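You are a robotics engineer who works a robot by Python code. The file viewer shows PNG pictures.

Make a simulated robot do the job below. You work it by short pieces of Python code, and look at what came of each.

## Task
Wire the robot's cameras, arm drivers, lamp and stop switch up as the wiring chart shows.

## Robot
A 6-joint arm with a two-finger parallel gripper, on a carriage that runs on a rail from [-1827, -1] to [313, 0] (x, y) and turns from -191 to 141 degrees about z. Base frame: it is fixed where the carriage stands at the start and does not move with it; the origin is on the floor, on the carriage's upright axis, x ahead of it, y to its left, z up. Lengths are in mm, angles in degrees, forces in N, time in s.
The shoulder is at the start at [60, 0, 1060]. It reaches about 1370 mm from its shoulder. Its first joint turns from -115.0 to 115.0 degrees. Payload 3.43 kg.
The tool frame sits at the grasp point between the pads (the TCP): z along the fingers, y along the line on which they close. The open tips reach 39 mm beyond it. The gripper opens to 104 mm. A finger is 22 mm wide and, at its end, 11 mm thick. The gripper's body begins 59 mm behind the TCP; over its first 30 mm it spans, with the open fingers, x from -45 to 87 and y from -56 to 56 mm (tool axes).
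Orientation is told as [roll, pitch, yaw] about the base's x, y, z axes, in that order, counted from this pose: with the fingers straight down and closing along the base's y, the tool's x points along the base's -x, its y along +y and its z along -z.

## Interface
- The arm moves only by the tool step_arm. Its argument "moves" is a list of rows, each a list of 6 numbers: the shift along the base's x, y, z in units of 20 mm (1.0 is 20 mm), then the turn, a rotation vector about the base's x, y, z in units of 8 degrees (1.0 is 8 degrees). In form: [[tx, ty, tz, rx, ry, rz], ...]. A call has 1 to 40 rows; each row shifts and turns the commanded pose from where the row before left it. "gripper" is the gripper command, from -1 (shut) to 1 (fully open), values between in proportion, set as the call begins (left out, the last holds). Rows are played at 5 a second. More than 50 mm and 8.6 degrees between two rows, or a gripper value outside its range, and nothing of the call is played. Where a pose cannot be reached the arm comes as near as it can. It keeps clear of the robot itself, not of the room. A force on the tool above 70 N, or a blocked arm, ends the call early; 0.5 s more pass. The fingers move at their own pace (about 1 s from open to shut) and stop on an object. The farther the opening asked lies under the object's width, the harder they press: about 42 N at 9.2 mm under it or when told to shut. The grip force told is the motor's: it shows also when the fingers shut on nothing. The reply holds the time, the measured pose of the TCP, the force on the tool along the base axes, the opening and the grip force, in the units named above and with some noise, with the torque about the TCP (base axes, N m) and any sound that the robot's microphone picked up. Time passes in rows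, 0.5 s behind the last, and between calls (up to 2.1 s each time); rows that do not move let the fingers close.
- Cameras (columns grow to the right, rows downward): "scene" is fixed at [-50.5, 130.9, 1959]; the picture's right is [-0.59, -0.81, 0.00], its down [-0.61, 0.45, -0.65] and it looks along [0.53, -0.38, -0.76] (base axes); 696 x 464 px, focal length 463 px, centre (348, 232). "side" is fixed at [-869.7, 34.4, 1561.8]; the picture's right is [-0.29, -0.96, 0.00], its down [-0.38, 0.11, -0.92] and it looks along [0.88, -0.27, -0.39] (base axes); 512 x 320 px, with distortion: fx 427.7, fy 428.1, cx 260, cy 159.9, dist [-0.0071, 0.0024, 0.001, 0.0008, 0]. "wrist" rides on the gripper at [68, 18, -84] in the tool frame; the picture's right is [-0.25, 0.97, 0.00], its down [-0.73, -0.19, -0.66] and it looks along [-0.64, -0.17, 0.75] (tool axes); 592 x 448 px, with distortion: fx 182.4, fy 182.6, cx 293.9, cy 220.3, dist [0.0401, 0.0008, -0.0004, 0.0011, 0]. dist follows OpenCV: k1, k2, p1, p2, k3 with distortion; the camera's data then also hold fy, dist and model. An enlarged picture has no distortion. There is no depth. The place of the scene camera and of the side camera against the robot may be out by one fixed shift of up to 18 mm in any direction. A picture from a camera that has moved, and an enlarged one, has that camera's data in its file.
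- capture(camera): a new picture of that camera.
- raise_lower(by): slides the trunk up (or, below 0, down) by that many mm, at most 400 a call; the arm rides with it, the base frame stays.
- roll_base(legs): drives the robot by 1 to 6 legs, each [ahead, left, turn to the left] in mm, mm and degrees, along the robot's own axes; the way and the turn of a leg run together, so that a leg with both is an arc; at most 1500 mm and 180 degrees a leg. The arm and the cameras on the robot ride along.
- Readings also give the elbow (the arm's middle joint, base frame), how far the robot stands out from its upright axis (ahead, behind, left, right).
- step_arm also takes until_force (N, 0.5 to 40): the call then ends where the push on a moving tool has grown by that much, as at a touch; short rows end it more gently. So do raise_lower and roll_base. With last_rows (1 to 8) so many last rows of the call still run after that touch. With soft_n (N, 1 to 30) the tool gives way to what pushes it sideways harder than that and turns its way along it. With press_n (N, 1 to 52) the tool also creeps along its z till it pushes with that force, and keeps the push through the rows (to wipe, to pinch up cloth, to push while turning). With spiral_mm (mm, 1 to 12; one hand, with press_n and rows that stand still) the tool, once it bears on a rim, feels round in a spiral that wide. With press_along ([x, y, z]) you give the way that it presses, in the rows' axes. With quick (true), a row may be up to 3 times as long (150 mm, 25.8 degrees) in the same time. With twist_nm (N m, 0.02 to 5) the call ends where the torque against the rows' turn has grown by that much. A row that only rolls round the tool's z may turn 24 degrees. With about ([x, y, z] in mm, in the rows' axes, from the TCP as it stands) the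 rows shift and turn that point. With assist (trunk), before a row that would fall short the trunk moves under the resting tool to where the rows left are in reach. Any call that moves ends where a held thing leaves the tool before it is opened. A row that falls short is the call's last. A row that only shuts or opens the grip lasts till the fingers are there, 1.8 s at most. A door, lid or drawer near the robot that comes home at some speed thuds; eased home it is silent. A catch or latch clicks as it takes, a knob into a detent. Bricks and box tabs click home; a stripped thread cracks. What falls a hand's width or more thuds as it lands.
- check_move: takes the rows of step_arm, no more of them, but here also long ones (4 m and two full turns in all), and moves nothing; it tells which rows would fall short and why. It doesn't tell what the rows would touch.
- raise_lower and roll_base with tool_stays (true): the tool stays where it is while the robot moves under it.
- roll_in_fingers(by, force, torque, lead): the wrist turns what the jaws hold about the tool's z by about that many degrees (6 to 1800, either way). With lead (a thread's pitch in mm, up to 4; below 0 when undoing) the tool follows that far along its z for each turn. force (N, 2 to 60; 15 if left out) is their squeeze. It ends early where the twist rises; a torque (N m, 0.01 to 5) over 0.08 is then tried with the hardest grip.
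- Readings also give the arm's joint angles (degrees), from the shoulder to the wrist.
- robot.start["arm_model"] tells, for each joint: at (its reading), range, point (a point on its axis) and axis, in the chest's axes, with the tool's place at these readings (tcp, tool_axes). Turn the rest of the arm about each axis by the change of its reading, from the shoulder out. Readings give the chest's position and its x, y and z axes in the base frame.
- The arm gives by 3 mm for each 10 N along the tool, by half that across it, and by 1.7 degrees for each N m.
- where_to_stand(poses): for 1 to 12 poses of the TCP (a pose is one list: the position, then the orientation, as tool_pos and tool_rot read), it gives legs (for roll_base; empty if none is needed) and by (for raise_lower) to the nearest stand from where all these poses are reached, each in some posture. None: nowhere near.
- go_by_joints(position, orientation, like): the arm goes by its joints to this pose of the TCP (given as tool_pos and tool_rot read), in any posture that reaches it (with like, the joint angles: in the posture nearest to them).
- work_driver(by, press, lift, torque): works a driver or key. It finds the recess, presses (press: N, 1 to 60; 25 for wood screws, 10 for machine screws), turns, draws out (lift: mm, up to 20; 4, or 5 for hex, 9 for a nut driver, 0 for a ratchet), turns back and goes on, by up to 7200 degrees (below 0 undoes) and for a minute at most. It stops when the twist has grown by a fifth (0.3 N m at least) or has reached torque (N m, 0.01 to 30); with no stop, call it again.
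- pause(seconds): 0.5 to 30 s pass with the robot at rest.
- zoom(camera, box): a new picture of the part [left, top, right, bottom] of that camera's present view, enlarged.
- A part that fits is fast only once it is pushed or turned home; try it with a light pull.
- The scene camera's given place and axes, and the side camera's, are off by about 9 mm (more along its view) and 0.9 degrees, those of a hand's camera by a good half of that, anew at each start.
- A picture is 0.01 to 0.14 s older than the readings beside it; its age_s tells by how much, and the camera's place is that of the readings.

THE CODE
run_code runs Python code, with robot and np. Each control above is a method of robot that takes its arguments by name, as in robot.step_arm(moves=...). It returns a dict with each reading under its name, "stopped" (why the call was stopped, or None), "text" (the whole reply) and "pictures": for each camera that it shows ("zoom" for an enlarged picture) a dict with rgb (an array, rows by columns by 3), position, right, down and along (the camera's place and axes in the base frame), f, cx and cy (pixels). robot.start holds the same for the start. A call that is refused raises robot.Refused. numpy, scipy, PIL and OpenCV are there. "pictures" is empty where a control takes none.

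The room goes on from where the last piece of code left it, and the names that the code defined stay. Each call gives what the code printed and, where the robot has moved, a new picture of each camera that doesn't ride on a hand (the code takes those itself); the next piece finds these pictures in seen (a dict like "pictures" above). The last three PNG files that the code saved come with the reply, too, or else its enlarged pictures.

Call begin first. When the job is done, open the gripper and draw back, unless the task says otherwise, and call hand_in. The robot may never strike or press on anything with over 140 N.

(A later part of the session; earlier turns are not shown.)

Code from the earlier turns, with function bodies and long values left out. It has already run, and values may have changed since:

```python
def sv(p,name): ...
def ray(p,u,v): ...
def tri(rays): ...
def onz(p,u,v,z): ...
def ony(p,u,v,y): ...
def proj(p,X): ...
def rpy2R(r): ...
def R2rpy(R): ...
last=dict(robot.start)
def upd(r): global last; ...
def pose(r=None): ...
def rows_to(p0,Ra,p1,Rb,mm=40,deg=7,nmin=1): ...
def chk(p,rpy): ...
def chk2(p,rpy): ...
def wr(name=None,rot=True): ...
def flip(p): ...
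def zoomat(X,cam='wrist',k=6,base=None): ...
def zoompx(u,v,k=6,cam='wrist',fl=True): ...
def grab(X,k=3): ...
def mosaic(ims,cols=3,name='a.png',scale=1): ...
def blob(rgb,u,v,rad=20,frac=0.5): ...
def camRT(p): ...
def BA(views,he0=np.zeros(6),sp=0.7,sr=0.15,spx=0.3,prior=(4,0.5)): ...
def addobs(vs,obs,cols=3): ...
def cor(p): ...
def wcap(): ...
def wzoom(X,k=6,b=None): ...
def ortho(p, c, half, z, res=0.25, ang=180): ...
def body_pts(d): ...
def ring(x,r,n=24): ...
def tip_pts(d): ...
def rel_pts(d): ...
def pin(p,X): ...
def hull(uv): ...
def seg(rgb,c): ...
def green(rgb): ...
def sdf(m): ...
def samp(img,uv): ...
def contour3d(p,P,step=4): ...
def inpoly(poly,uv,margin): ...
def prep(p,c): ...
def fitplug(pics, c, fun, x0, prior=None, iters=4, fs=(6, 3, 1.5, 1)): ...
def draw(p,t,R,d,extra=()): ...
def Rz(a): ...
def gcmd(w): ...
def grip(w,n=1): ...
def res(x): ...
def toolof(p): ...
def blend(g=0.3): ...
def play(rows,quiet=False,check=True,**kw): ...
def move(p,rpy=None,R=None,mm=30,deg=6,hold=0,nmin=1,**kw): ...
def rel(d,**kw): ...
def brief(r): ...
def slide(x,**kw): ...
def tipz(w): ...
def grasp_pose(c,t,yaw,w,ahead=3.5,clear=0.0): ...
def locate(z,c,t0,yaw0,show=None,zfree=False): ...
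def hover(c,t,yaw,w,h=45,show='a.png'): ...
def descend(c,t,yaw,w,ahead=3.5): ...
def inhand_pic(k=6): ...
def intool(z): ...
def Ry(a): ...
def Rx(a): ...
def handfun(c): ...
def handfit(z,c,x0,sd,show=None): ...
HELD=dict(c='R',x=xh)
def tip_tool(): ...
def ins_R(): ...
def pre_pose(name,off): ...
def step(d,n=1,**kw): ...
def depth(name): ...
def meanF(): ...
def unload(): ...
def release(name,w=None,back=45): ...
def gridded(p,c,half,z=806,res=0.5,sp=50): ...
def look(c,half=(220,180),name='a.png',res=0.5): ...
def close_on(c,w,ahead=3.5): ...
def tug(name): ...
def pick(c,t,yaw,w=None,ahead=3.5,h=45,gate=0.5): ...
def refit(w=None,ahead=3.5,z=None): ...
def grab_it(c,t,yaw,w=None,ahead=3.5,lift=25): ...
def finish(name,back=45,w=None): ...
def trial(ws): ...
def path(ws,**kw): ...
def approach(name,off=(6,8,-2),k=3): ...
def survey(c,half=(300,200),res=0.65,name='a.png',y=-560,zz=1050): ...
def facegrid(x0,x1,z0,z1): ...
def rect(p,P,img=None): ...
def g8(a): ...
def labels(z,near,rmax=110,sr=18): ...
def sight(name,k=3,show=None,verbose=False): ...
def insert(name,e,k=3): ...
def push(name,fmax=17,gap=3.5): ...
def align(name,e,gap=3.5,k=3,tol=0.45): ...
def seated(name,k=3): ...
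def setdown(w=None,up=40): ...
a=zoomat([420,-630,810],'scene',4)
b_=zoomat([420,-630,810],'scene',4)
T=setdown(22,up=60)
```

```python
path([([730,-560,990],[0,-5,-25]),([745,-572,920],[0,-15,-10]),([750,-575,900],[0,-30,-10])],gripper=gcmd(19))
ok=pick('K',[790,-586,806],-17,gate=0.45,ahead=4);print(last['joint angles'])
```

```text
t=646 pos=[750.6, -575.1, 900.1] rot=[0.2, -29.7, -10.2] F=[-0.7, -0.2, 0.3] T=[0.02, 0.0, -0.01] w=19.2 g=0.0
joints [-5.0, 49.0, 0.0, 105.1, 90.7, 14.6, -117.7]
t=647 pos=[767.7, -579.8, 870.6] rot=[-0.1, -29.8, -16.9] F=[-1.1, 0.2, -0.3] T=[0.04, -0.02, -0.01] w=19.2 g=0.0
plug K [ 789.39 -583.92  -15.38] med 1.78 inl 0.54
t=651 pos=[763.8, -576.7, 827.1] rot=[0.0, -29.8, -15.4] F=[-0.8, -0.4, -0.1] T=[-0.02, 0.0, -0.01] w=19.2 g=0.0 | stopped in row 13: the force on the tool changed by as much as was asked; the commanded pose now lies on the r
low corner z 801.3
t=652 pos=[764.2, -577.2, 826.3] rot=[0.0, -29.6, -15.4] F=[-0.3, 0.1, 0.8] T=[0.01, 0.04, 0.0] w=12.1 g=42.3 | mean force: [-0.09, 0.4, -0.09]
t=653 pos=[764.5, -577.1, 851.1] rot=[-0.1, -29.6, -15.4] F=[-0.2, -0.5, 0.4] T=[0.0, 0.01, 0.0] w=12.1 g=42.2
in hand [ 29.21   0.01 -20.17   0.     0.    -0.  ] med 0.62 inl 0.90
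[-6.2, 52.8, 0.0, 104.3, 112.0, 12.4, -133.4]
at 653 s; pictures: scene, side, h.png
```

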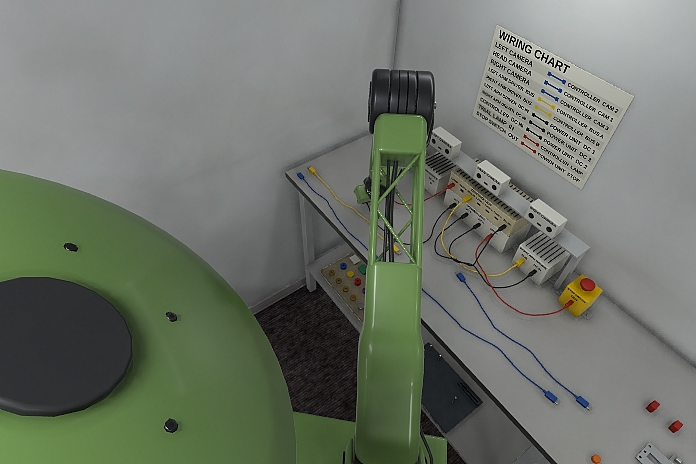

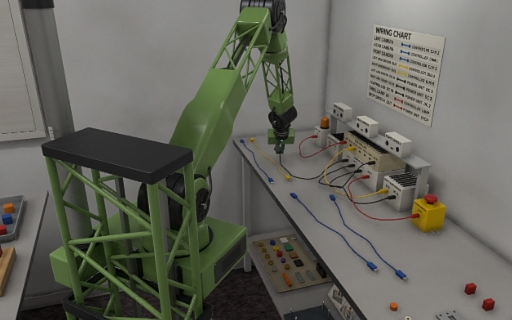

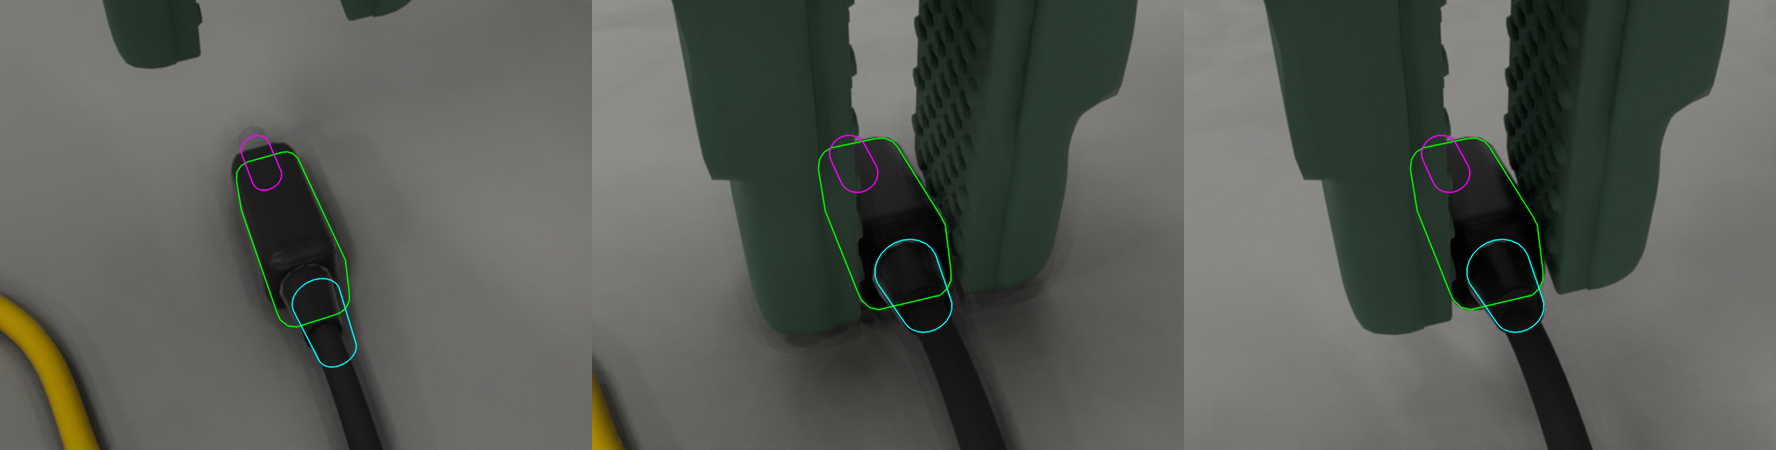

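```python
path([([770,-590,890],[0,-10,-10]),([760,-640,910],[0,-8,-50]),([725,-700,910],[0,-12,-88]),([705,-740,890],[0,-30,-90])],mm=20)
e,n=approach('LDC')
if n>=3:
    ok=insert('LDC',e)
```

```text
t=658 pos=[704.8, -739.6, 889.4] rot=[0.1, -30.3, -90.0] F=[0.0, -0.7, -1.3] T=[0.02, 0.02, 0.0] w=12.1 g=42.2
joints [-3.8, 54.3, 0.0, 91.1, -60.3, 25.6, 101.9]
t=659 pos=[706.4, -763.5, 862.5] rot=[0.1, -30.3, -90.0] F=[-0.7, 0.1, 0.6] T=[0.03, -0.01, -0.01] w=12.1 g=41.8
in hand [ 29.25   0.2  -20.15   0.44   0.    -0.08] med 1.24 inl 0.62
sight 5 labels ['LBUS', 'LDC'] good 7 med 0.08 tip [ 7.57  8.04 -2.41] corr [ 0.62 -0.68 -0.62] rpy [  0.12 -30.29 -89.98]
sight 5 labels ['LBUS'] good 6 med 0.10 tip [-0.52  3.1   1.45] corr [ 0.23 -0.02  0.63] rpy [  0.05 -30.2  -89.96]
sight 5 labels ['LBUS'] good 6 med 0.10 tip [-0.32  3.1   1.41] corr [ 0.39 -0.01  0.58] rpy [  0.05 -30.21 -89.95]
sight 5 labels ['LBUS'] good 6 med 0.17 tip [-0.12  4.39  0.72] corr [-0.41 -0.3  -0.57] rpy [  0.02 -30.23 -89.96]
 stop [2.2, 0.9, -0.9] [ 1.11 -2.38 -0.09]
   [1.7, 7.1, -0.4] [ 1.28 -2.44 -0.06] []
   [0.3, 9.3, 0.0] [ 1.15 -3.57  0.81] []
   [1.9, 8.9, -0.8] [ 0.65 -4.97 -0.29] []
   [1.1, 8.9, -0.4] [ 0.41 -8.31 -0.12] ['heard: snap']
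   [-1.2, 16.1, -0.4] [ 0.28 -8.53 -0.16] []
   [-0.3, 22.0, -1.0] [ 0.38 -8.56 -0.19] []
snap True
sight 5 labels ['LBUS'] good 6 med 0.11 tip [ 0.18 -8.17  0.43] corr [-0.5   0.27 -1.23] rpy [  0.06 -29.35 -89.83]
shoulder short of face by 1.3 (1.4 is usual)
at 670 s; pictures: scene, side, a.png
```

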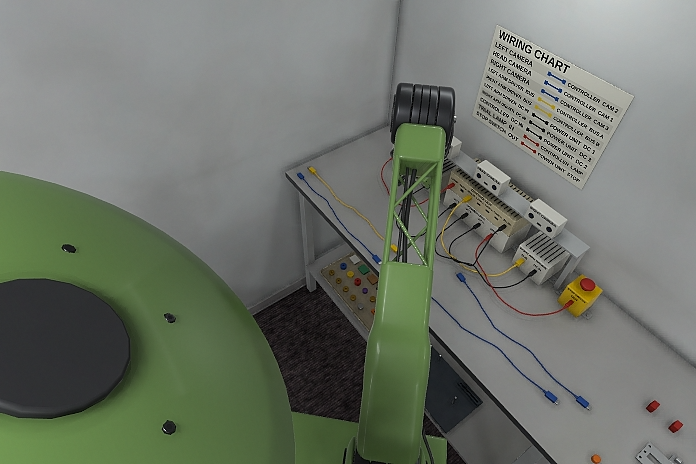

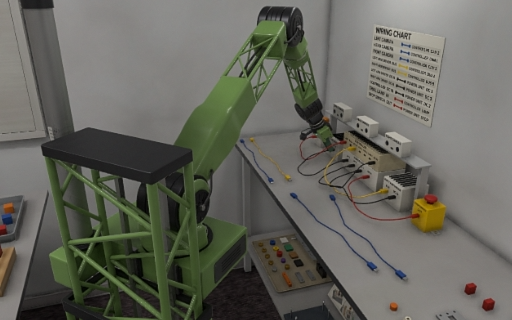

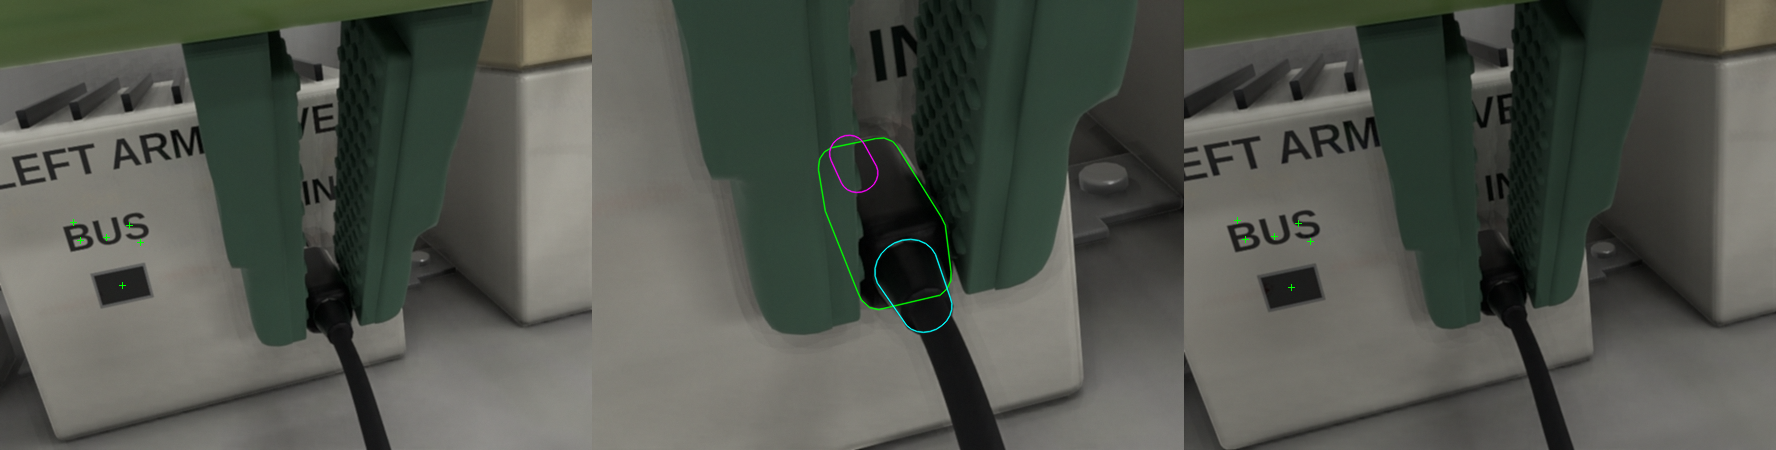

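```python
if finish('LDC'):
    rel([0,40,70],quiet=True)
    b=survey((690,-620),half=(330,190),res=0.65,name='b.png',y=-530)
    path([([630,-540,980],[0,-10,-150]),([600,-541,920],[0,-30,-178])],gripper=gcmd(22))
    ok=pick('Y',[553.4,-541.4,806],181.7,w=22,ahead=4);print(last['joint angles'])
```

```text
pull -2.0 N, moved 0.1
reseat [1.63 6.63 0.55] [ 0.25 -8.54 -0.16]
F [1.57 0.33 0.46]
t=682 pos=[700.0, -756.5, 904.8] rot=[-0.3, -30.4, -89.7] F=[0.3, -0.7, -0.8] T=[0.0, -0.03, 0.03] w=18.8 g=0.0
t=688 pos=[598.4, -540.2, 919.9] rot=[0.1, -29.7, -178.2] F=[-0.9, 0.0, 0.3] T=[-0.03, 0.0, 0.0] w=22.5 g=0.0
joints [-8.7, 49.3, 0.0, 100.0, -21.7, 56.7, 157.6]
t=689 pos=[576.5, -541.2, 872.8] rot=[0.0, -29.7, -178.1] F=[-0.4, -0.1, 0.9] T=[0.01, -0.03, 0.01] w=22.5 g=0.1
plug Y [ 556.84 -540.17  180.85] med 1.11 inl 0.71
t=692 pos=[580.6, -540.9, 825.8] rot=[0.1, -30.5, -179.2] F=[-0.9, -1.1, -0.4] T=[0.01, -0.01, -0.01] w=22.5 g=0.1 | stopped in row 11: the force on the tool changed by as much as was asked; the commanded pose now lies on the r
low corner z 799.5
t=694 pos=[580.6, -540.9, 825.8] rot=[0.1, -30.5, -179.2] F=[-0.5, 0.1, 0.0] T=[0.02, -0.03, -0.01] w=14.9 g=42.1 | mean force: [-0.22, -0.07, 0.03]
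t=694 pos=[582.5, -539.8, 850.6] rot=[0.1, -30.5, -179.2] F=[0.3, -0.4, 0.1] T=[0.01, 0.03, -0.04] w=14.9 g=42.4
in hand [ 25.96  -0.01 -20.12   0.08   0.     0.03] med 1.89 inl 0.55
[-8.0, 53.6, 0.0, 101.8, -23.7, 51.7, 160.9]
at 694 s; pictures: scene, side, f.png, b.png, h.png
```

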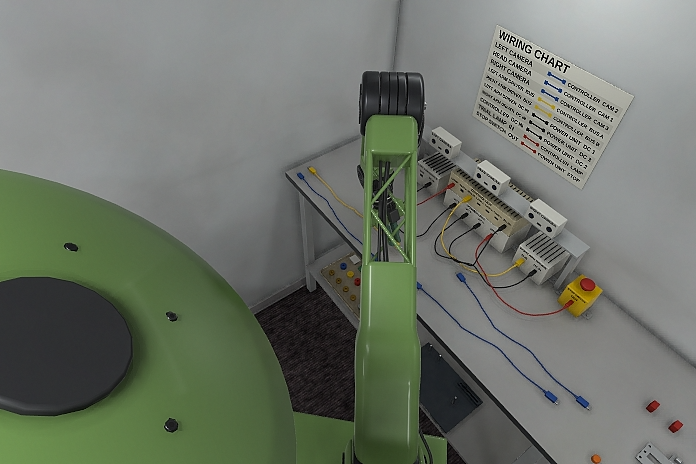

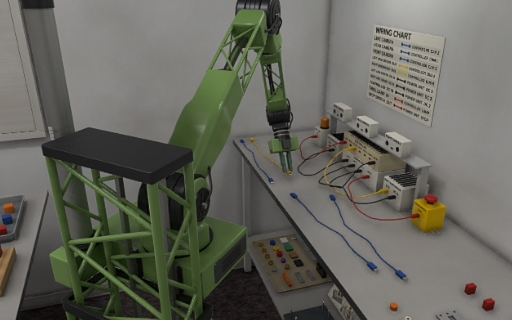

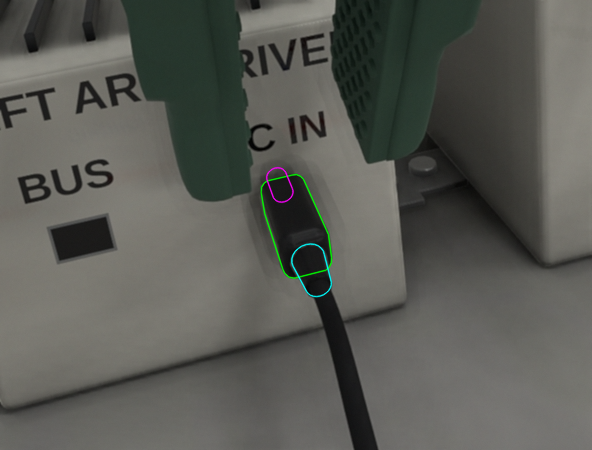

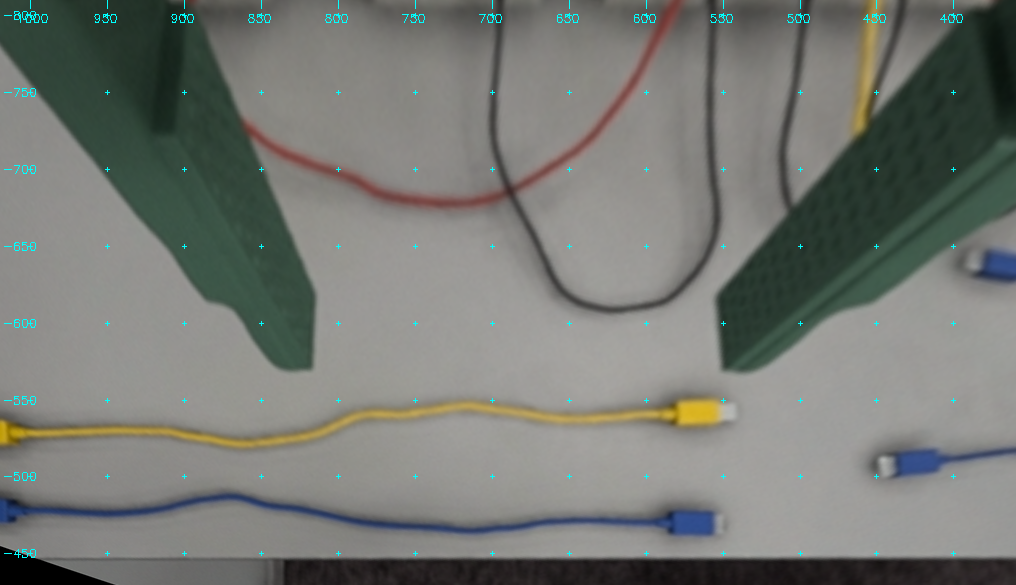

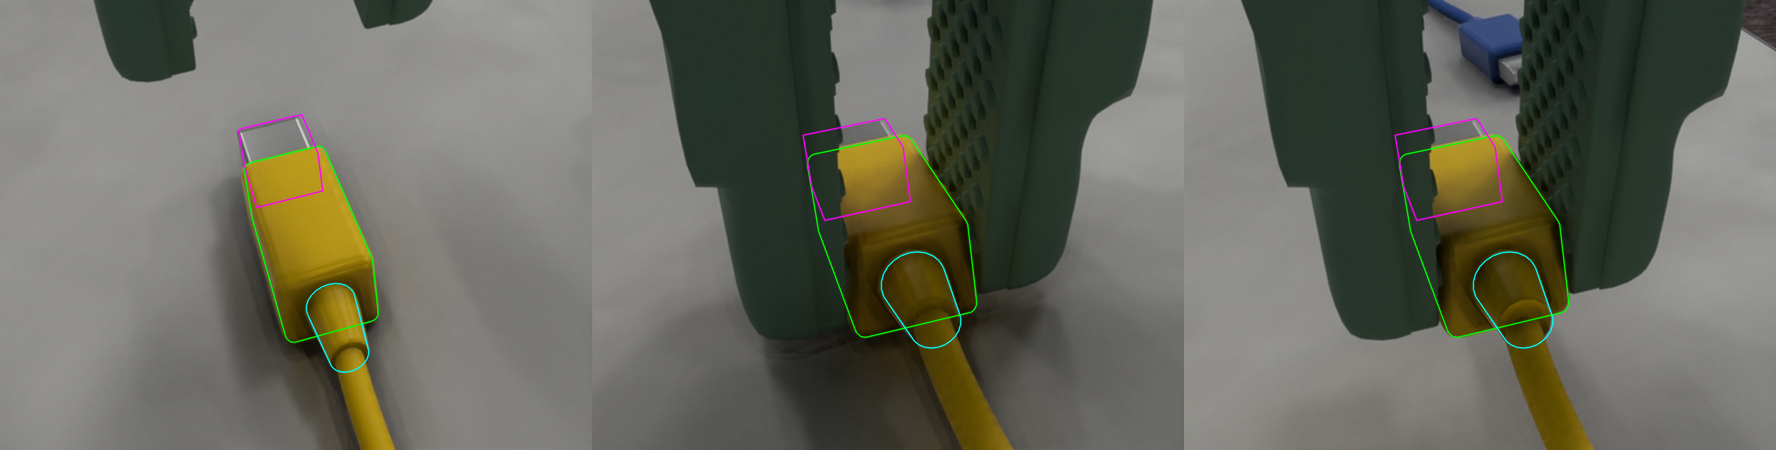

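```python
path([([580,-570,900],[0,-30,-170]),([570,-650,950],[0,-30,-120]),([567,-705,955],[0,-30,-90])],mm=20)
e,n=approach('BUSA',off=(0.5,9,-1))
sv(zoomat([570,-760,900],'side',7),'b.png')
```

```text
t=698 pos=[569.0, -704.3, 956.4] rot=[-0.3, -29.6, -89.7] F=[-0.1, -0.1, -0.5] T=[-0.01, 0.0, 0.0] w=15.2 g=41.8
joints [1.1, 43.8, 0.0, 108.5, -75.6, 20.7, 113.9]
t=700 pos=[567.3, -762.7, 935.2] rot=[0.0, -29.8, -90.0] F=[0.1, -0.4, 0.2] T=[0.02, -0.02, -0.01] w=15.2 g=41.9
in hand [ 25.9   -0.22 -20.01   0.06   0.01  -0.08] med 2.29 inl 0.46
sight 28 labels ['CAM1'] good 29 med 0.07 tip [ 0.84  8.76 -1.04] corr [ 0.47 -0.08  0.33] rpy [  0.07 -29.83 -89.96]
at 700 s; pictures: scene, side, a.png, b.png
```

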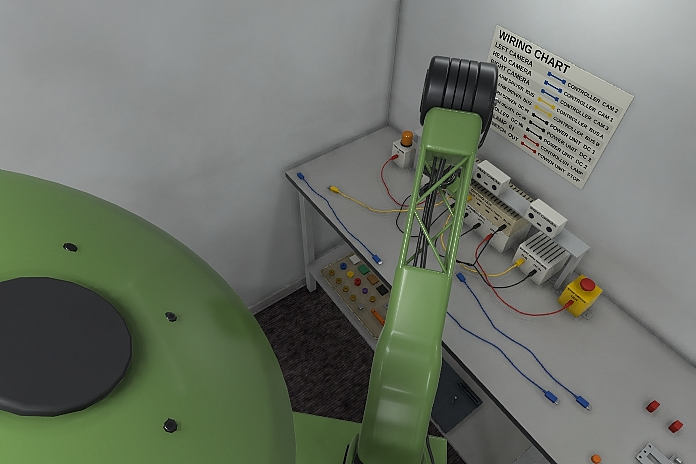

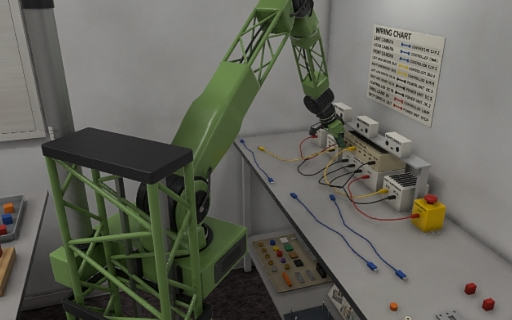

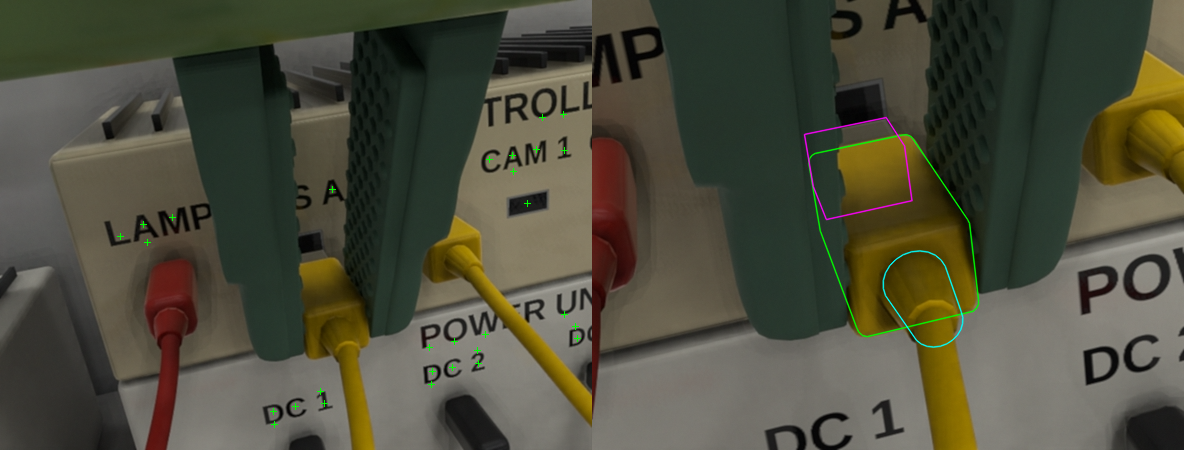

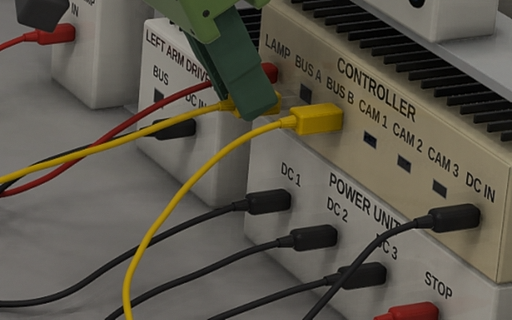

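```python
ok=insert('BUSA',e)
if ok and HELD['seat'][1]+12.5<2.9 and finish('BUSA',w=20.5):
    rel([0,40,60],quiet=True)
    b=survey((800,-600),half=(280,170),res=0.6,name='b.png',y=-520)
```

```text
sight 27 labels ['CAM1'] good 28 med 0.10 tip [-0.54  4.1   0.6 ] corr [-1.12  0.84 -0.84] rpy [  0.05 -29.75 -90.02]
sight 26 labels ['CAM1'] good 27 med 0.08 tip [-0.19  3.22  1.15] corr [-0.42 -0.34  1.24] rpy [  0.06 -29.82 -89.98]
sight 26 labels ['CAM1'] good 27 med 0.08 tip [0.11 3.11 1.02] corr [-0.16 -0.54  1.  ] rpy [  0.06 -29.82 -89.96]
 stop [0.3, -0.5, -0.9] [ 1.16 -4.76  2.3 ]
   [-0.5, 4.1, -0.8] [ 1.03 -4.86  2.4 ] []
   [0.2, 9.0, -0.3] [ 0.23 -4.59  2.37] []
   [-0.5, 13.2, -0.7] [ 0.76 -6.25  1.6 ] []
   [0.7, 9.8, -0.3] [ 0.86 -9.42  1.33] ['heard: snap']
   [-1.0, 14.2, -0.8] [ 0.99 -9.85  1.2 ] []
   [-0.6, 19.4, 1.2] [ 0.59 -8.52  0.43] []
snap True
sight 21 labels ['CAM1'] good 22 med 0.12 tip [  0.41 -10.46   0.95] corr [-0.2   0.6  -0.96] rpy [ -0.07 -29.27 -89.91]
shoulder short of face by 2.0 (1.4 is usual)
pull -2.0 N, moved 0.1
reseat [-1.06  4.18 -0.41] [ 0.53 -8.46  0.5 ]
F [-0.47  0.44 -0.34]
t=722 pos=[567.5, -759.9, 974.8] rot=[0.1, -29.9, -90.0] F=[0.7, -0.3, -0.6] T=[0.01, 0.01, 0.01] w=20.8 g=0.1
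at 726 s; pictures: scene, side, a.png, f.png, b.png
```

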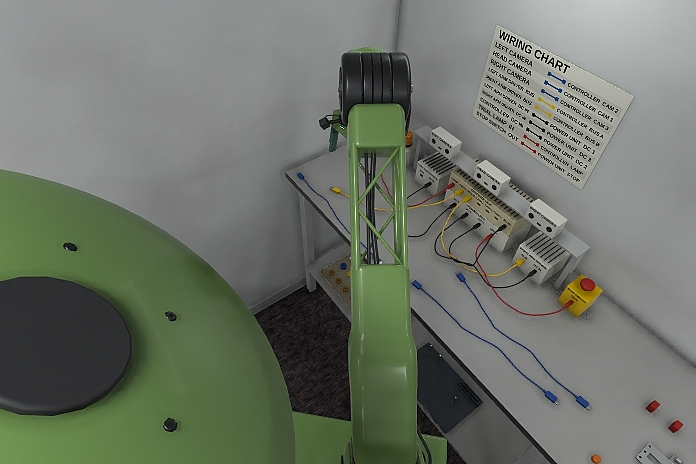

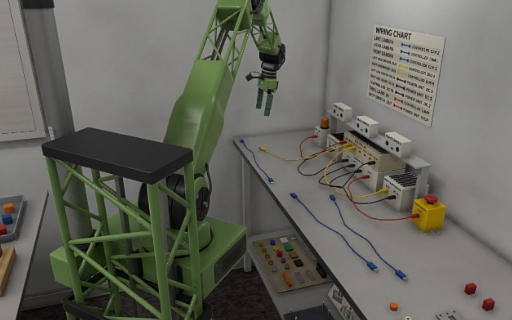

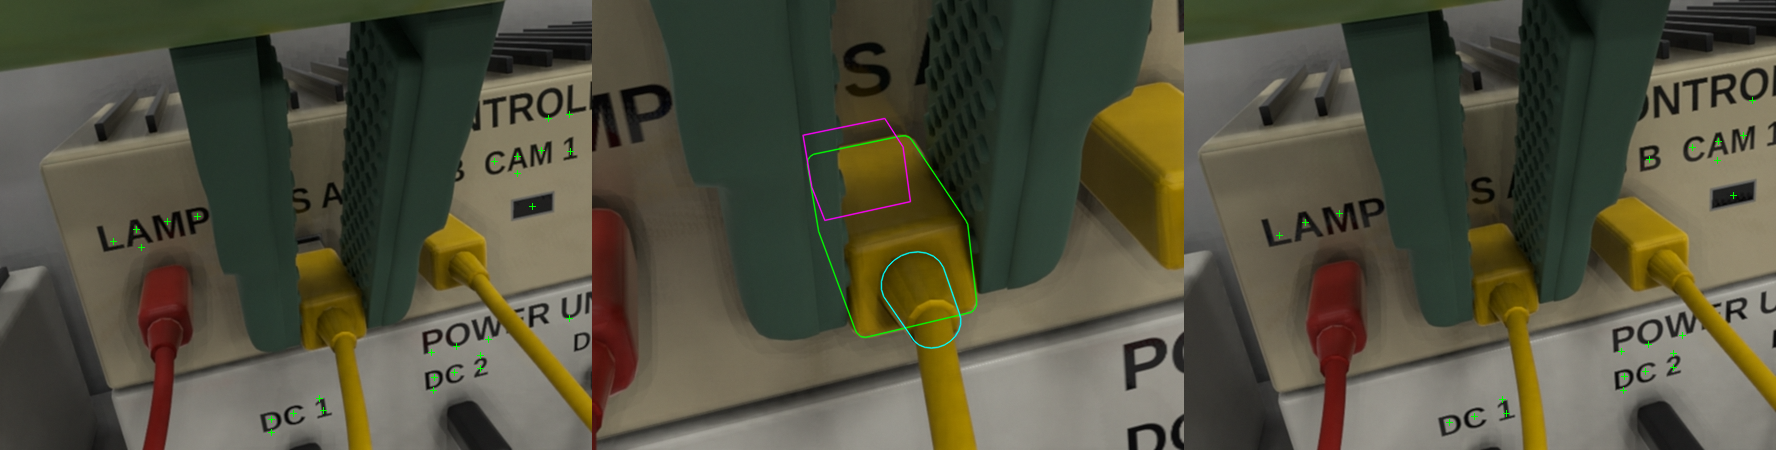

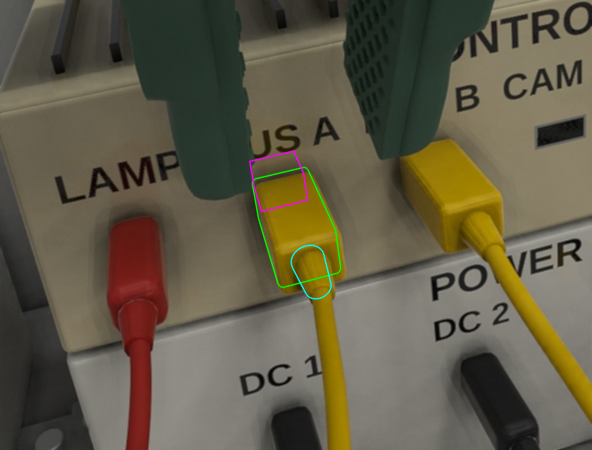

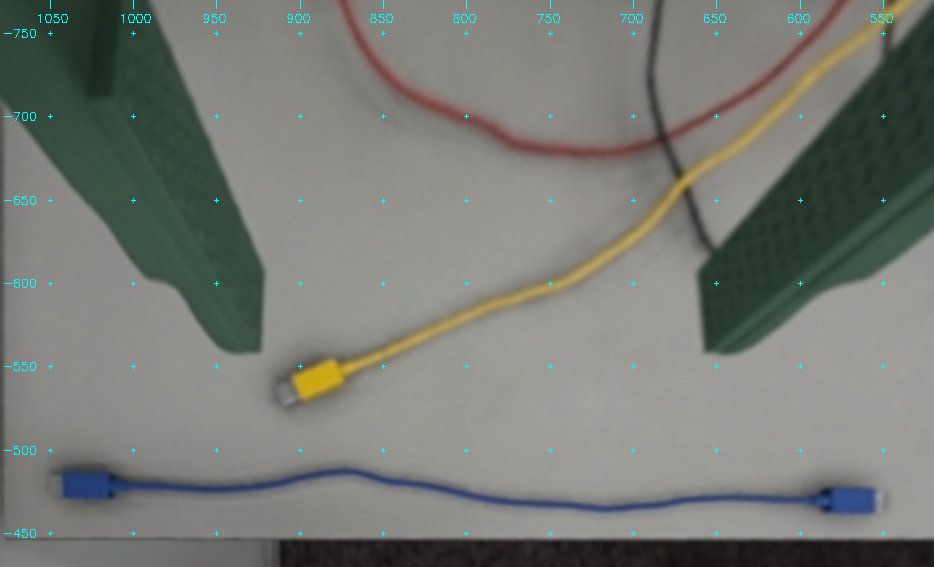

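```python
path([([840,-550,990],[0,-5,-20]),([860,-553,920],[0,-20,15]),([865,-551,900],[0,-30,21])],gripper=gcmd(22))
ok=pick('Y',[902,-537,806],21,w=22,ahead=4);print(last['joint angles'])
```

```text
t=730 pos=[864.7, -550.4, 899.7] rot=[-0.3, -29.9, 21.0] F=[-0.7, -0.4, 0.2] T=[-0.01, -0.01, 0.0] w=22.0 g=0.0
joints [-8.4, 54.7, 0.0, 88.0, 53.5, 31.6, -103.1]
t=731 pos=[879.9, -545.5, 871.8] rot=[-0.1, -29.9, 20.8] F=[-0.5, -0.3, -0.5] T=[0.01, 0.0, 0.02] w=22.0 g=0.1
plug Y [ 901.18 -535.74   23.6 ] med 0.96 inl 0.93
t=734 pos=[879.5, -545.4, 826.7] rot=[0.0, -29.9, 23.5] F=[0.2, -0.4, -0.1] T=[-0.02, -0.01, 0.0] w=22.0 g=0.0 | stopped in row 11: the force on the tool changed by as much as was asked; the commanded pose now lies on the r
low corner z 800.4
t=736 pos=[879.5, -545.4, 826.7] rot=[0.0, -29.9, 23.5] F=[-0.3, 0.3, 1.5] T=[-0.02, -0.01, 0.0] w=14.6 g=41.8 | mean force: [-0.08, -0.01, 0.22]
t=736 pos=[878.7, -544.8, 850.2] rot=[0.0, -29.8, 23.5] F=[0.1, 0.0, -0.8] T=[-0.02, 0.02, 0.01] w=14.6 g=41.9
in hand [ 23.48   0.01 -20.1    0.1    0.01   0.03] med 1.08 inl 0.73
[-9.0, 58.5, 0.0, 85.9, 54.8, 31.8, -106.6]
at 737 s; pictures: scene, side, h.png
```

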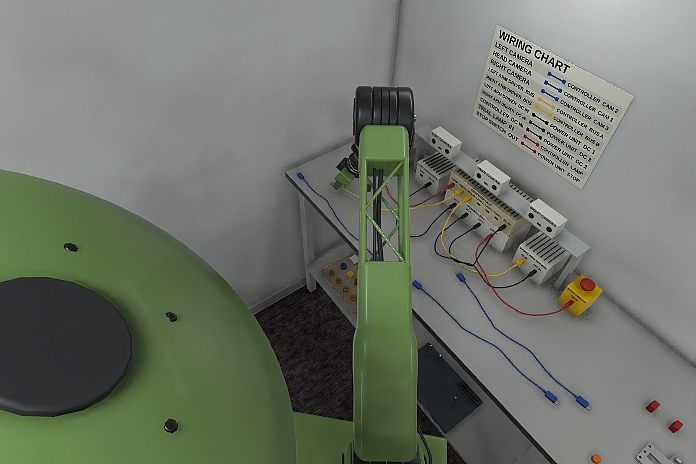

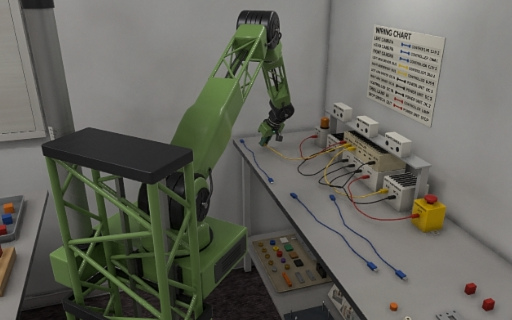

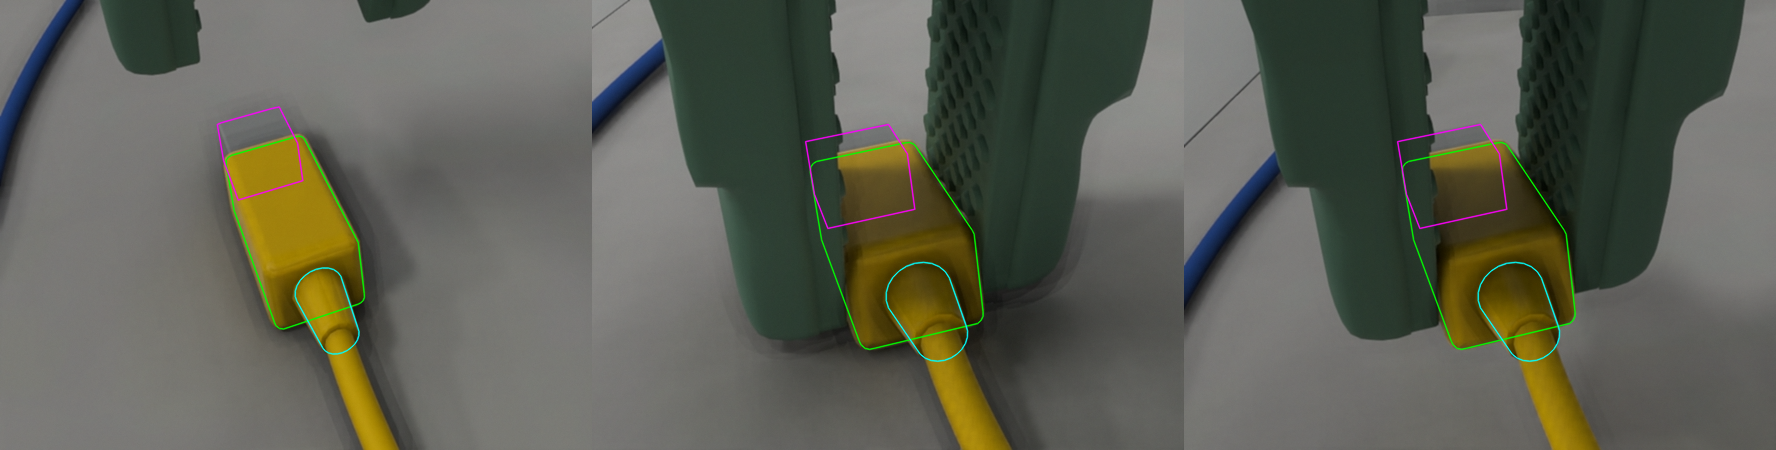

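```python
path([([860,-565,890],[0,-10,10]),([820,-640,910],[0,-8,-45]),([770,-700,910],[0,-12,-88]),([751,-738,890],[0,-30,-90])],mm=20)
e,n=approach('LBUS',off=(4,9,-3))
print(n)
if n>=2:
    ok=insert('LBUS',e)
```

```text
t=742 pos=[751.5, -738.0, 890.3] rot=[0.1, -30.1, -89.8] F=[-0.1, 0.4, -0.1] T=[0.01, 0.01, 0.02] w=15.1 g=42.1
joints [-5.8, 56.2, 0.0, 85.5, -53.5, 28.6, 96.0]
t=743 pos=[749.7, -764.9, 863.4] rot=[0.0, -30.0, -90.0] F=[-0.2, 0.4, -0.5] T=[-0.02, 0.04, -0.03] w=14.9 g=42.1
in hand [ 23.33  -0.06 -20.01   0.06   0.01   0.25] med 2.14 inl 0.45
sight 3 labels [] good 3 med 0.07 tip [ 3.16  8.89 -3.27] corr [-0.    0.16 -0.52] rpy [ -0.11 -30.01 -89.84]
3
sight 4 labels [] good 4 med 0.14 tip [0.64 3.89 1.13] corr [-0.24 -0.88  0.41] rpy [ -0.04 -30.05 -89.8 ]
sight 4 labels [] good 4 med 0.15 tip [0.34 3.73 1.21] corr [-0.57 -1.22  0.63] rpy [ -0.06 -30.07 -89.82]
sight 4 labels [] good 4 med 0.15 tip [0.34 3.75 1.18] corr [-0.57 -1.21  0.62] rpy [ -0.06 -30.07 -89.81]
sight 4 labels [] good 4 med 0.09 tip [-0.32  2.75 -0.03] corr [-0.56 -0.13 -0.26] rpy [ -0.06 -29.97 -89.89]
 stop [0.9, -0.6, -0.9] [0.32 1.42 0.43]
 stop [0.4, 1.2, -0.1] [ 0.45 -4.78  1.44]
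   [0.6, 6.4, 2.1] [ 0.61 -4.78  1.44] []
   [0.8, 11.2, 2.7] [ 0.67 -5.28  1.43] []
   [0.7, 10.7, -0.1] [ 1.02 -7.75  0.27] []
   [1.1, 10.2, 0.0] [ 1.02 -9.65 -0.33] ['heard: snap']
   [0.3, 15.9, 1.0] [ -0.41 -10.18   0.64] []
   [0.9, 20.2, -0.1] [ -0.41 -10.17   0.56] []
snap True
sight 4 labels [] good 4 med 0.16 tip [ -0.06 -10.79   0.56] corr [0.18 0.19 0.72] rpy [ -0.08 -29.55 -89.91]
shoulder short of face by 1.7 (1.4 is usual)
at 756 s; pictures: scene, side, a.png
```

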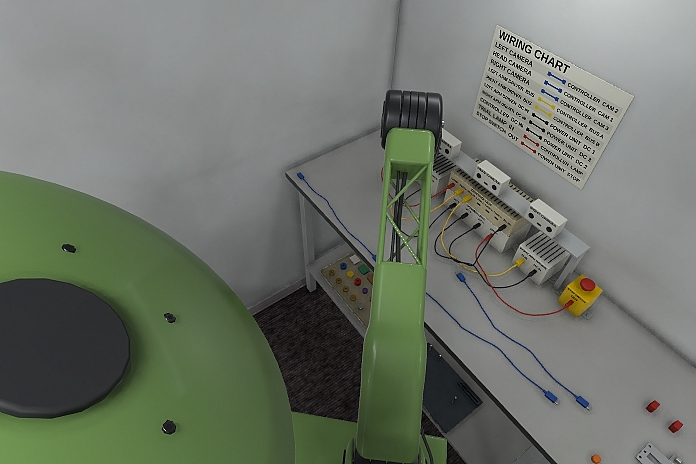

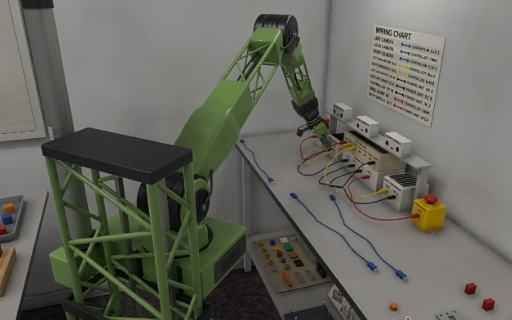

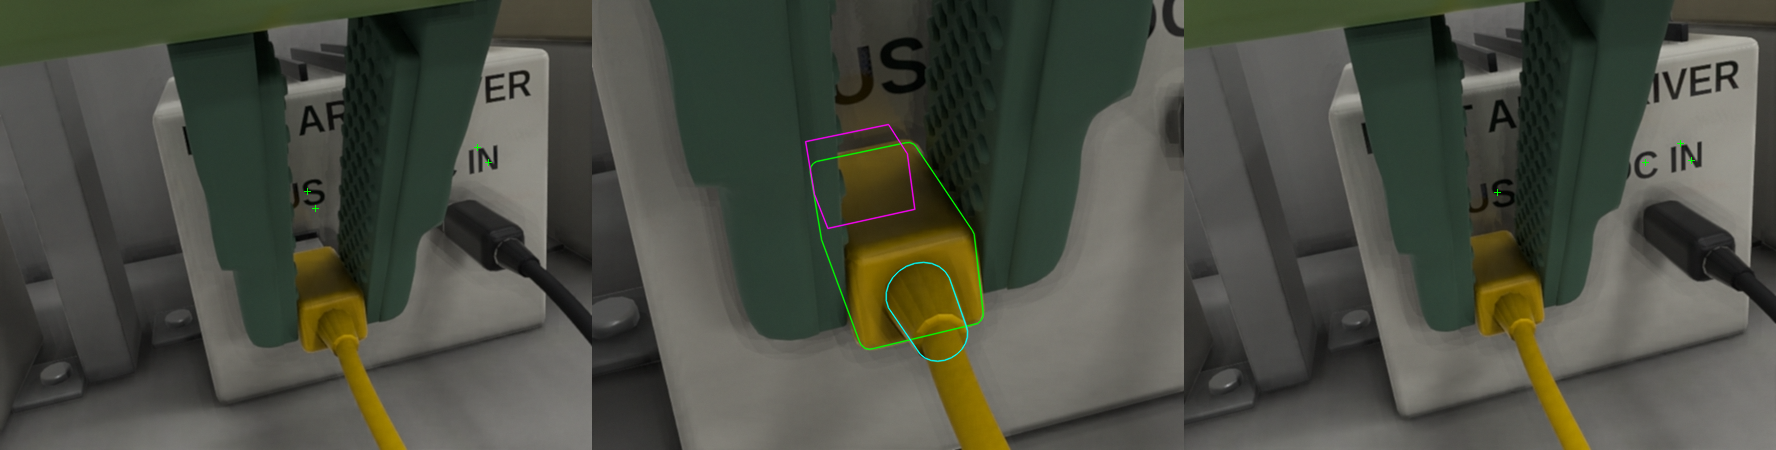

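```python
if finish('LBUS'):
    rel([0,40,70],quiet=True)
    path([([680,-560,1000],[0,-15,-130]),([610,-472,930],[0,-30,-179])],gripper=gcmd(22))
    ok=pick('B',[556.5,-468.5,806],179,w=22,ahead=4);print(last['joint angles'])
```

```text
pull -4.1 N, moved -0.0
reseat [-0.91  4.34  0.1 ] [ -0.41 -10.18   0.73]
F [ 0.89  0.06 -0.24]
t=769 pos=[747.2, -763.4, 904.8] rot=[0.1, -30.0, -89.9] F=[1.2, -0.2, -1.1] T=[0.0, 0.01, 0.04] w=21.7 g=0.0
t=773 pos=[610.0, -471.2, 931.1] rot=[-0.3, -30.0, -179.0] F=[-0.1, -0.8, 0.5] T=[-0.03, 0.01, -0.02] w=21.7 g=0.1
joints [-13.1, 47.2, 0.0, 104.1, -19.2, 56.1, 161.4]
t=774 pos=[581.3, -468.8, 870.9] rot=[-0.2, -30.1, 179.2] F=[-0.4, -0.4, -0.9] T=[0.02, -0.02, -0.01] w=21.7 g=0.2
plug B [ 558.74 -468.23  178.51] med 0.76 inl 0.92
t=778 pos=[582.8, -470.3, 827.1] rot=[-0.3, -30.2, 178.7] F=[0.2, -0.3, 0.5] T=[0.01, 0.04, 0.01] w=21.7 g=0.1 | stopped in row 11: the force on the tool changed by as much as was asked; the commanded pose now lies on the r
low corner z 800.8
t=779 pos=[582.8, -470.3, 827.1] rot=[-0.3, -30.2, 178.7] F=[0.1, -0.3, 0.5] T=[0.02, -0.02, 0.0] w=16.0 g=42.0 | mean force: [-0.03, -0.15, 0.17]
t=780 pos=[583.1, -468.3, 851.7] rot=[-0.3, -30.2, 178.7] F=[0.5, 1.0, 0.5] T=[-0.01, 0.03, 0.0] w=16.0 g=41.1
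in hand [ 25.65  -0.01 -21.55  -0.06   0.    -0.08] med 0.93 inl 0.67
[-11.9, 52.0, 0.0, 107.3, -20.6, 48.9, 165.4]
at 780 s; pictures: scene, side, f.png, h.png
```

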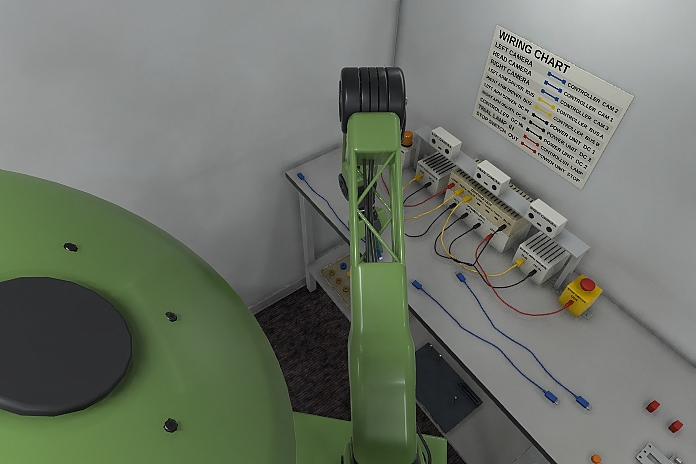

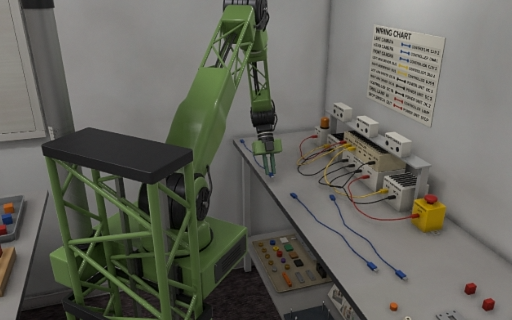

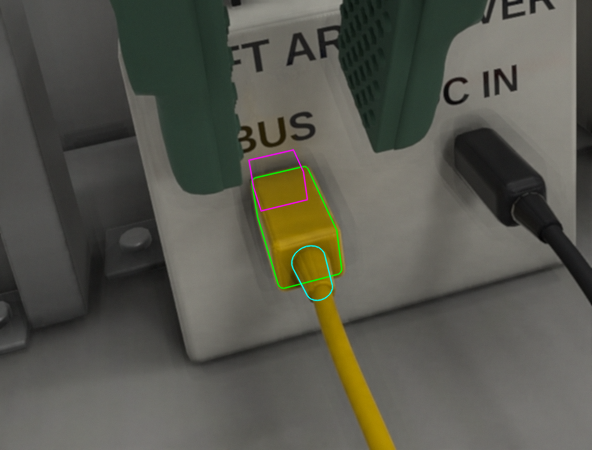

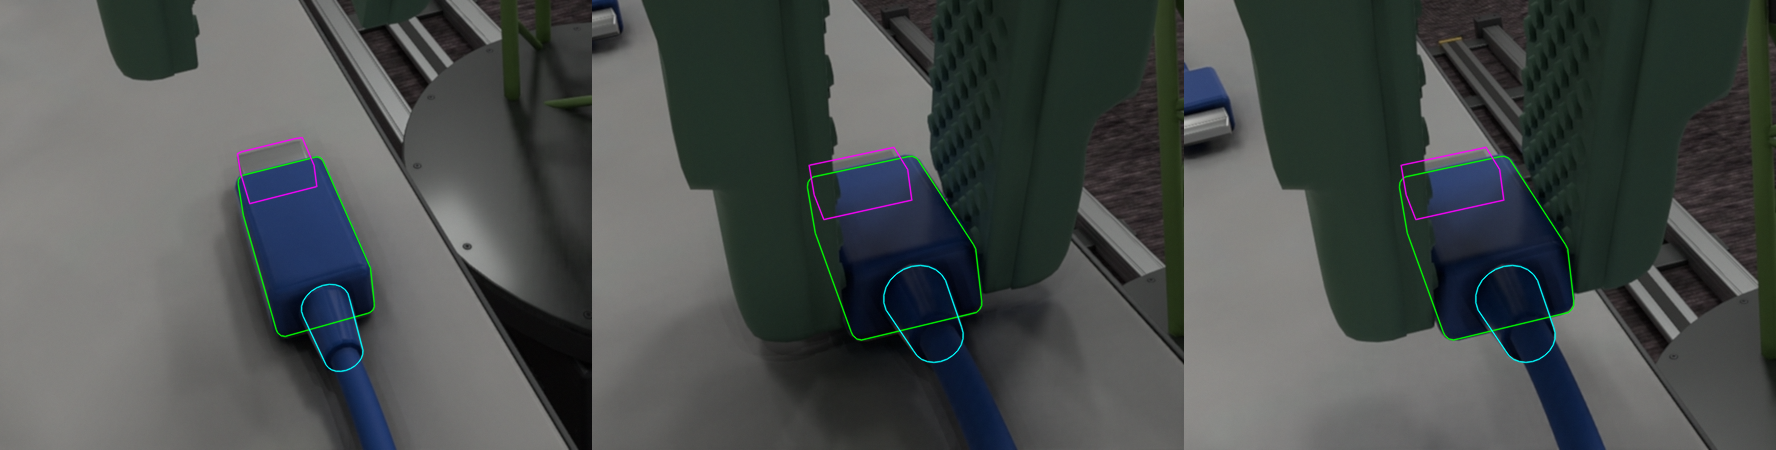

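```python
path([([500,-505,890],[0,-30,-175]),([430,-560,930],[0,-30,-165])],mm=15)
slide(-60)
path([([430,-640,965],[0,-30,-120]),([457,-715,960],[0,-30,-90])],mm=15)
e,n=approach('CAM2',off=(2,9,-2))
```

```text
t=783 pos=[430.7, -560.5, 929.6] rot=[0.6, -29.9, -165.0] F=[0.2, 0.3, -0.4] T=[0.02, 0.0, 0.0] w=16.0 g=41.9
joints [-0.7, 42.8, 0.0, 118.8, -40.6, 41.8, 156.5]
t=784 pos=[371.4, -559.0, 928.6] rot=[0.6, -29.9, -165.1] F=[1.0, -1.0, -0.2] T=[-0.02, -0.04, 0.01] w=16.0 g=41.6
[-59.0, 2.7, -45.3] [-59.7, 0.2, 1063.0]
t=788 pos=[457.3, -714.9, 960.2] rot=[-0.3, -29.8, -90.1] F=[0.7, 0.9, -0.3] T=[-0.01, 0.02, -0.04] w=16.0 g=42.1
joints [4.5, 42.3, 0.0, 112.1, -83.9, 19.0, 119.9]
t=789 pos=[456.1, -766.3, 935.8] rot=[0.1, -30.0, -89.9] F=[0.3, -0.3, -0.4] T=[0.02, 0.02, 0.01] w=16.0 g=43.0
in hand [ 25.64   0.11 -21.58   0.13   0.01  -0.4 ] med 1.30 inl 0.59
sight 28 labels ['CAM1'] good 29 med 0.17 tip [ 1.05  8.29 -1.95] corr [-0.74  0.55  0.11] rpy [  0.13 -29.94 -89.96]
at 789 s; pictures: scene, side, a.png
```

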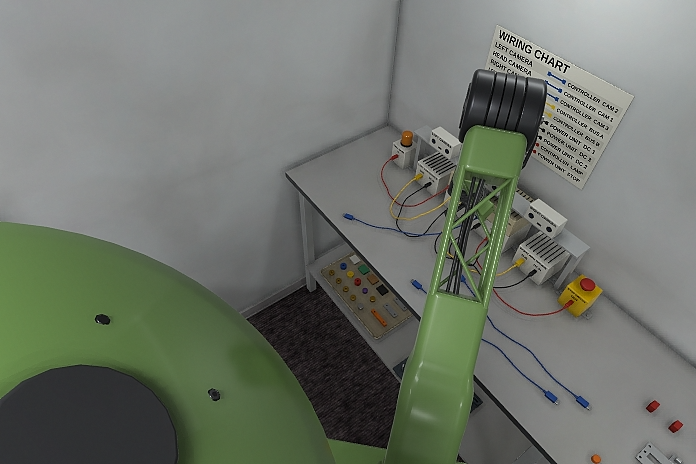

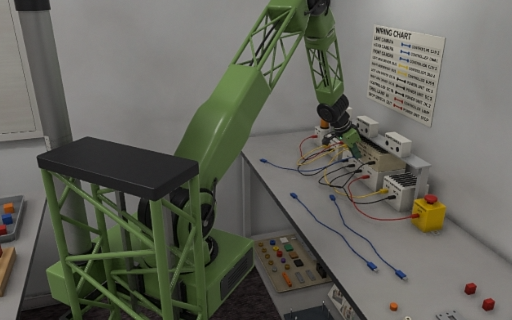

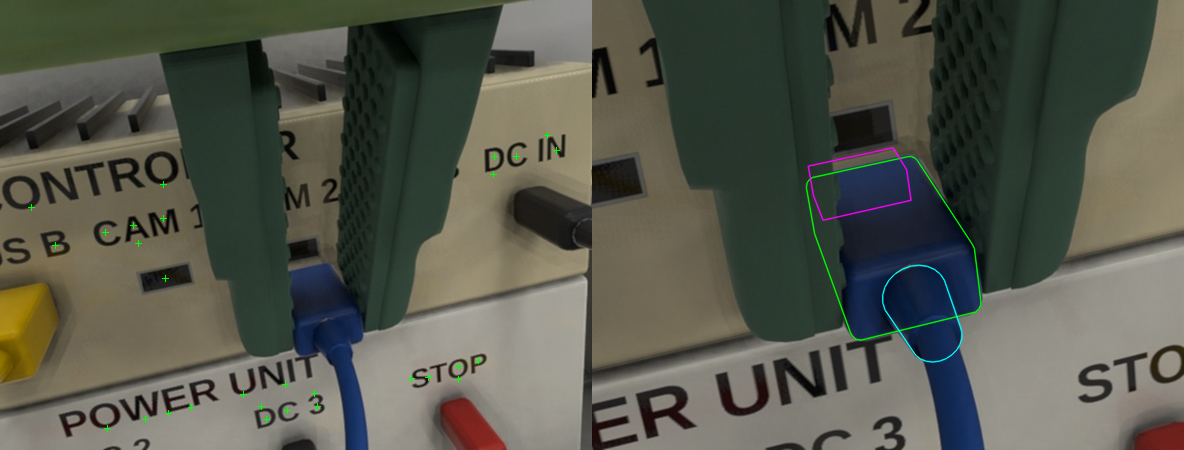

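```python
ok=insert('CAM2',e)
```

```text
sight 28 labels ['CAM1'] good 29 med 0.18 tip [-0.24  3.7   1.26] corr [-0.46 -0.55  0.64] rpy [  0.12 -30.01 -89.95]
sight 28 labels ['CAM1'] good 29 med 0.17 tip [-0.28  3.86  1.21] corr [-0.55 -0.41  0.7 ] rpy [  0.1  -30.   -89.95]
sight 28 labels ['CAM1'] good 29 med 0.19 tip [-0.28  3.87  1.18] corr [-0.55 -0.4   0.68] rpy [  0.1  -30.   -89.95]
sight 28 labels ['CAM1'] good 29 med 0.18 tip [0.44 3.23 0.21] corr [-1.5  -0.56  0.05] rpy [  0.1  -29.98 -89.96]
 stop [0.1, 0.0, -0.8] [0.79 1.67 0.29]
 stop [2.1, -0.5, 0.0] [ 1.29 -2.25 -0.73]
   [-0.2, 3.2, 3.1] [ 1.27 -2.35 -0.73] []
   [-1.4, 10.8, 3.8] [ 1.51 -2.14  0.89] []
   [-2.9, 10.3, 2.2] [ 1.11 -5.94  0.09] ['heard: snap']
   [-2.2, 10.3, 2.6] [ 1.21 -7.94  1.49] []
   [-1.5, 14.3, 2.0] [ 1.27 -8.37  1.47] []
   [-2.1, 23.0, 2.9] [ 1.37 -8.49  0.04] []
snap True
sight 26 labels ['CAM1'] good 27 med 0.22 tip [ 0.62 -7.51  0.86] corr [ 0.28  0.91 -0.14] rpy [ -0.11 -29.25 -89.9 ]
shoulder short of face by 2.0 (1.4 is usual)
at 801 s; pictures: scene, side, a.png
```

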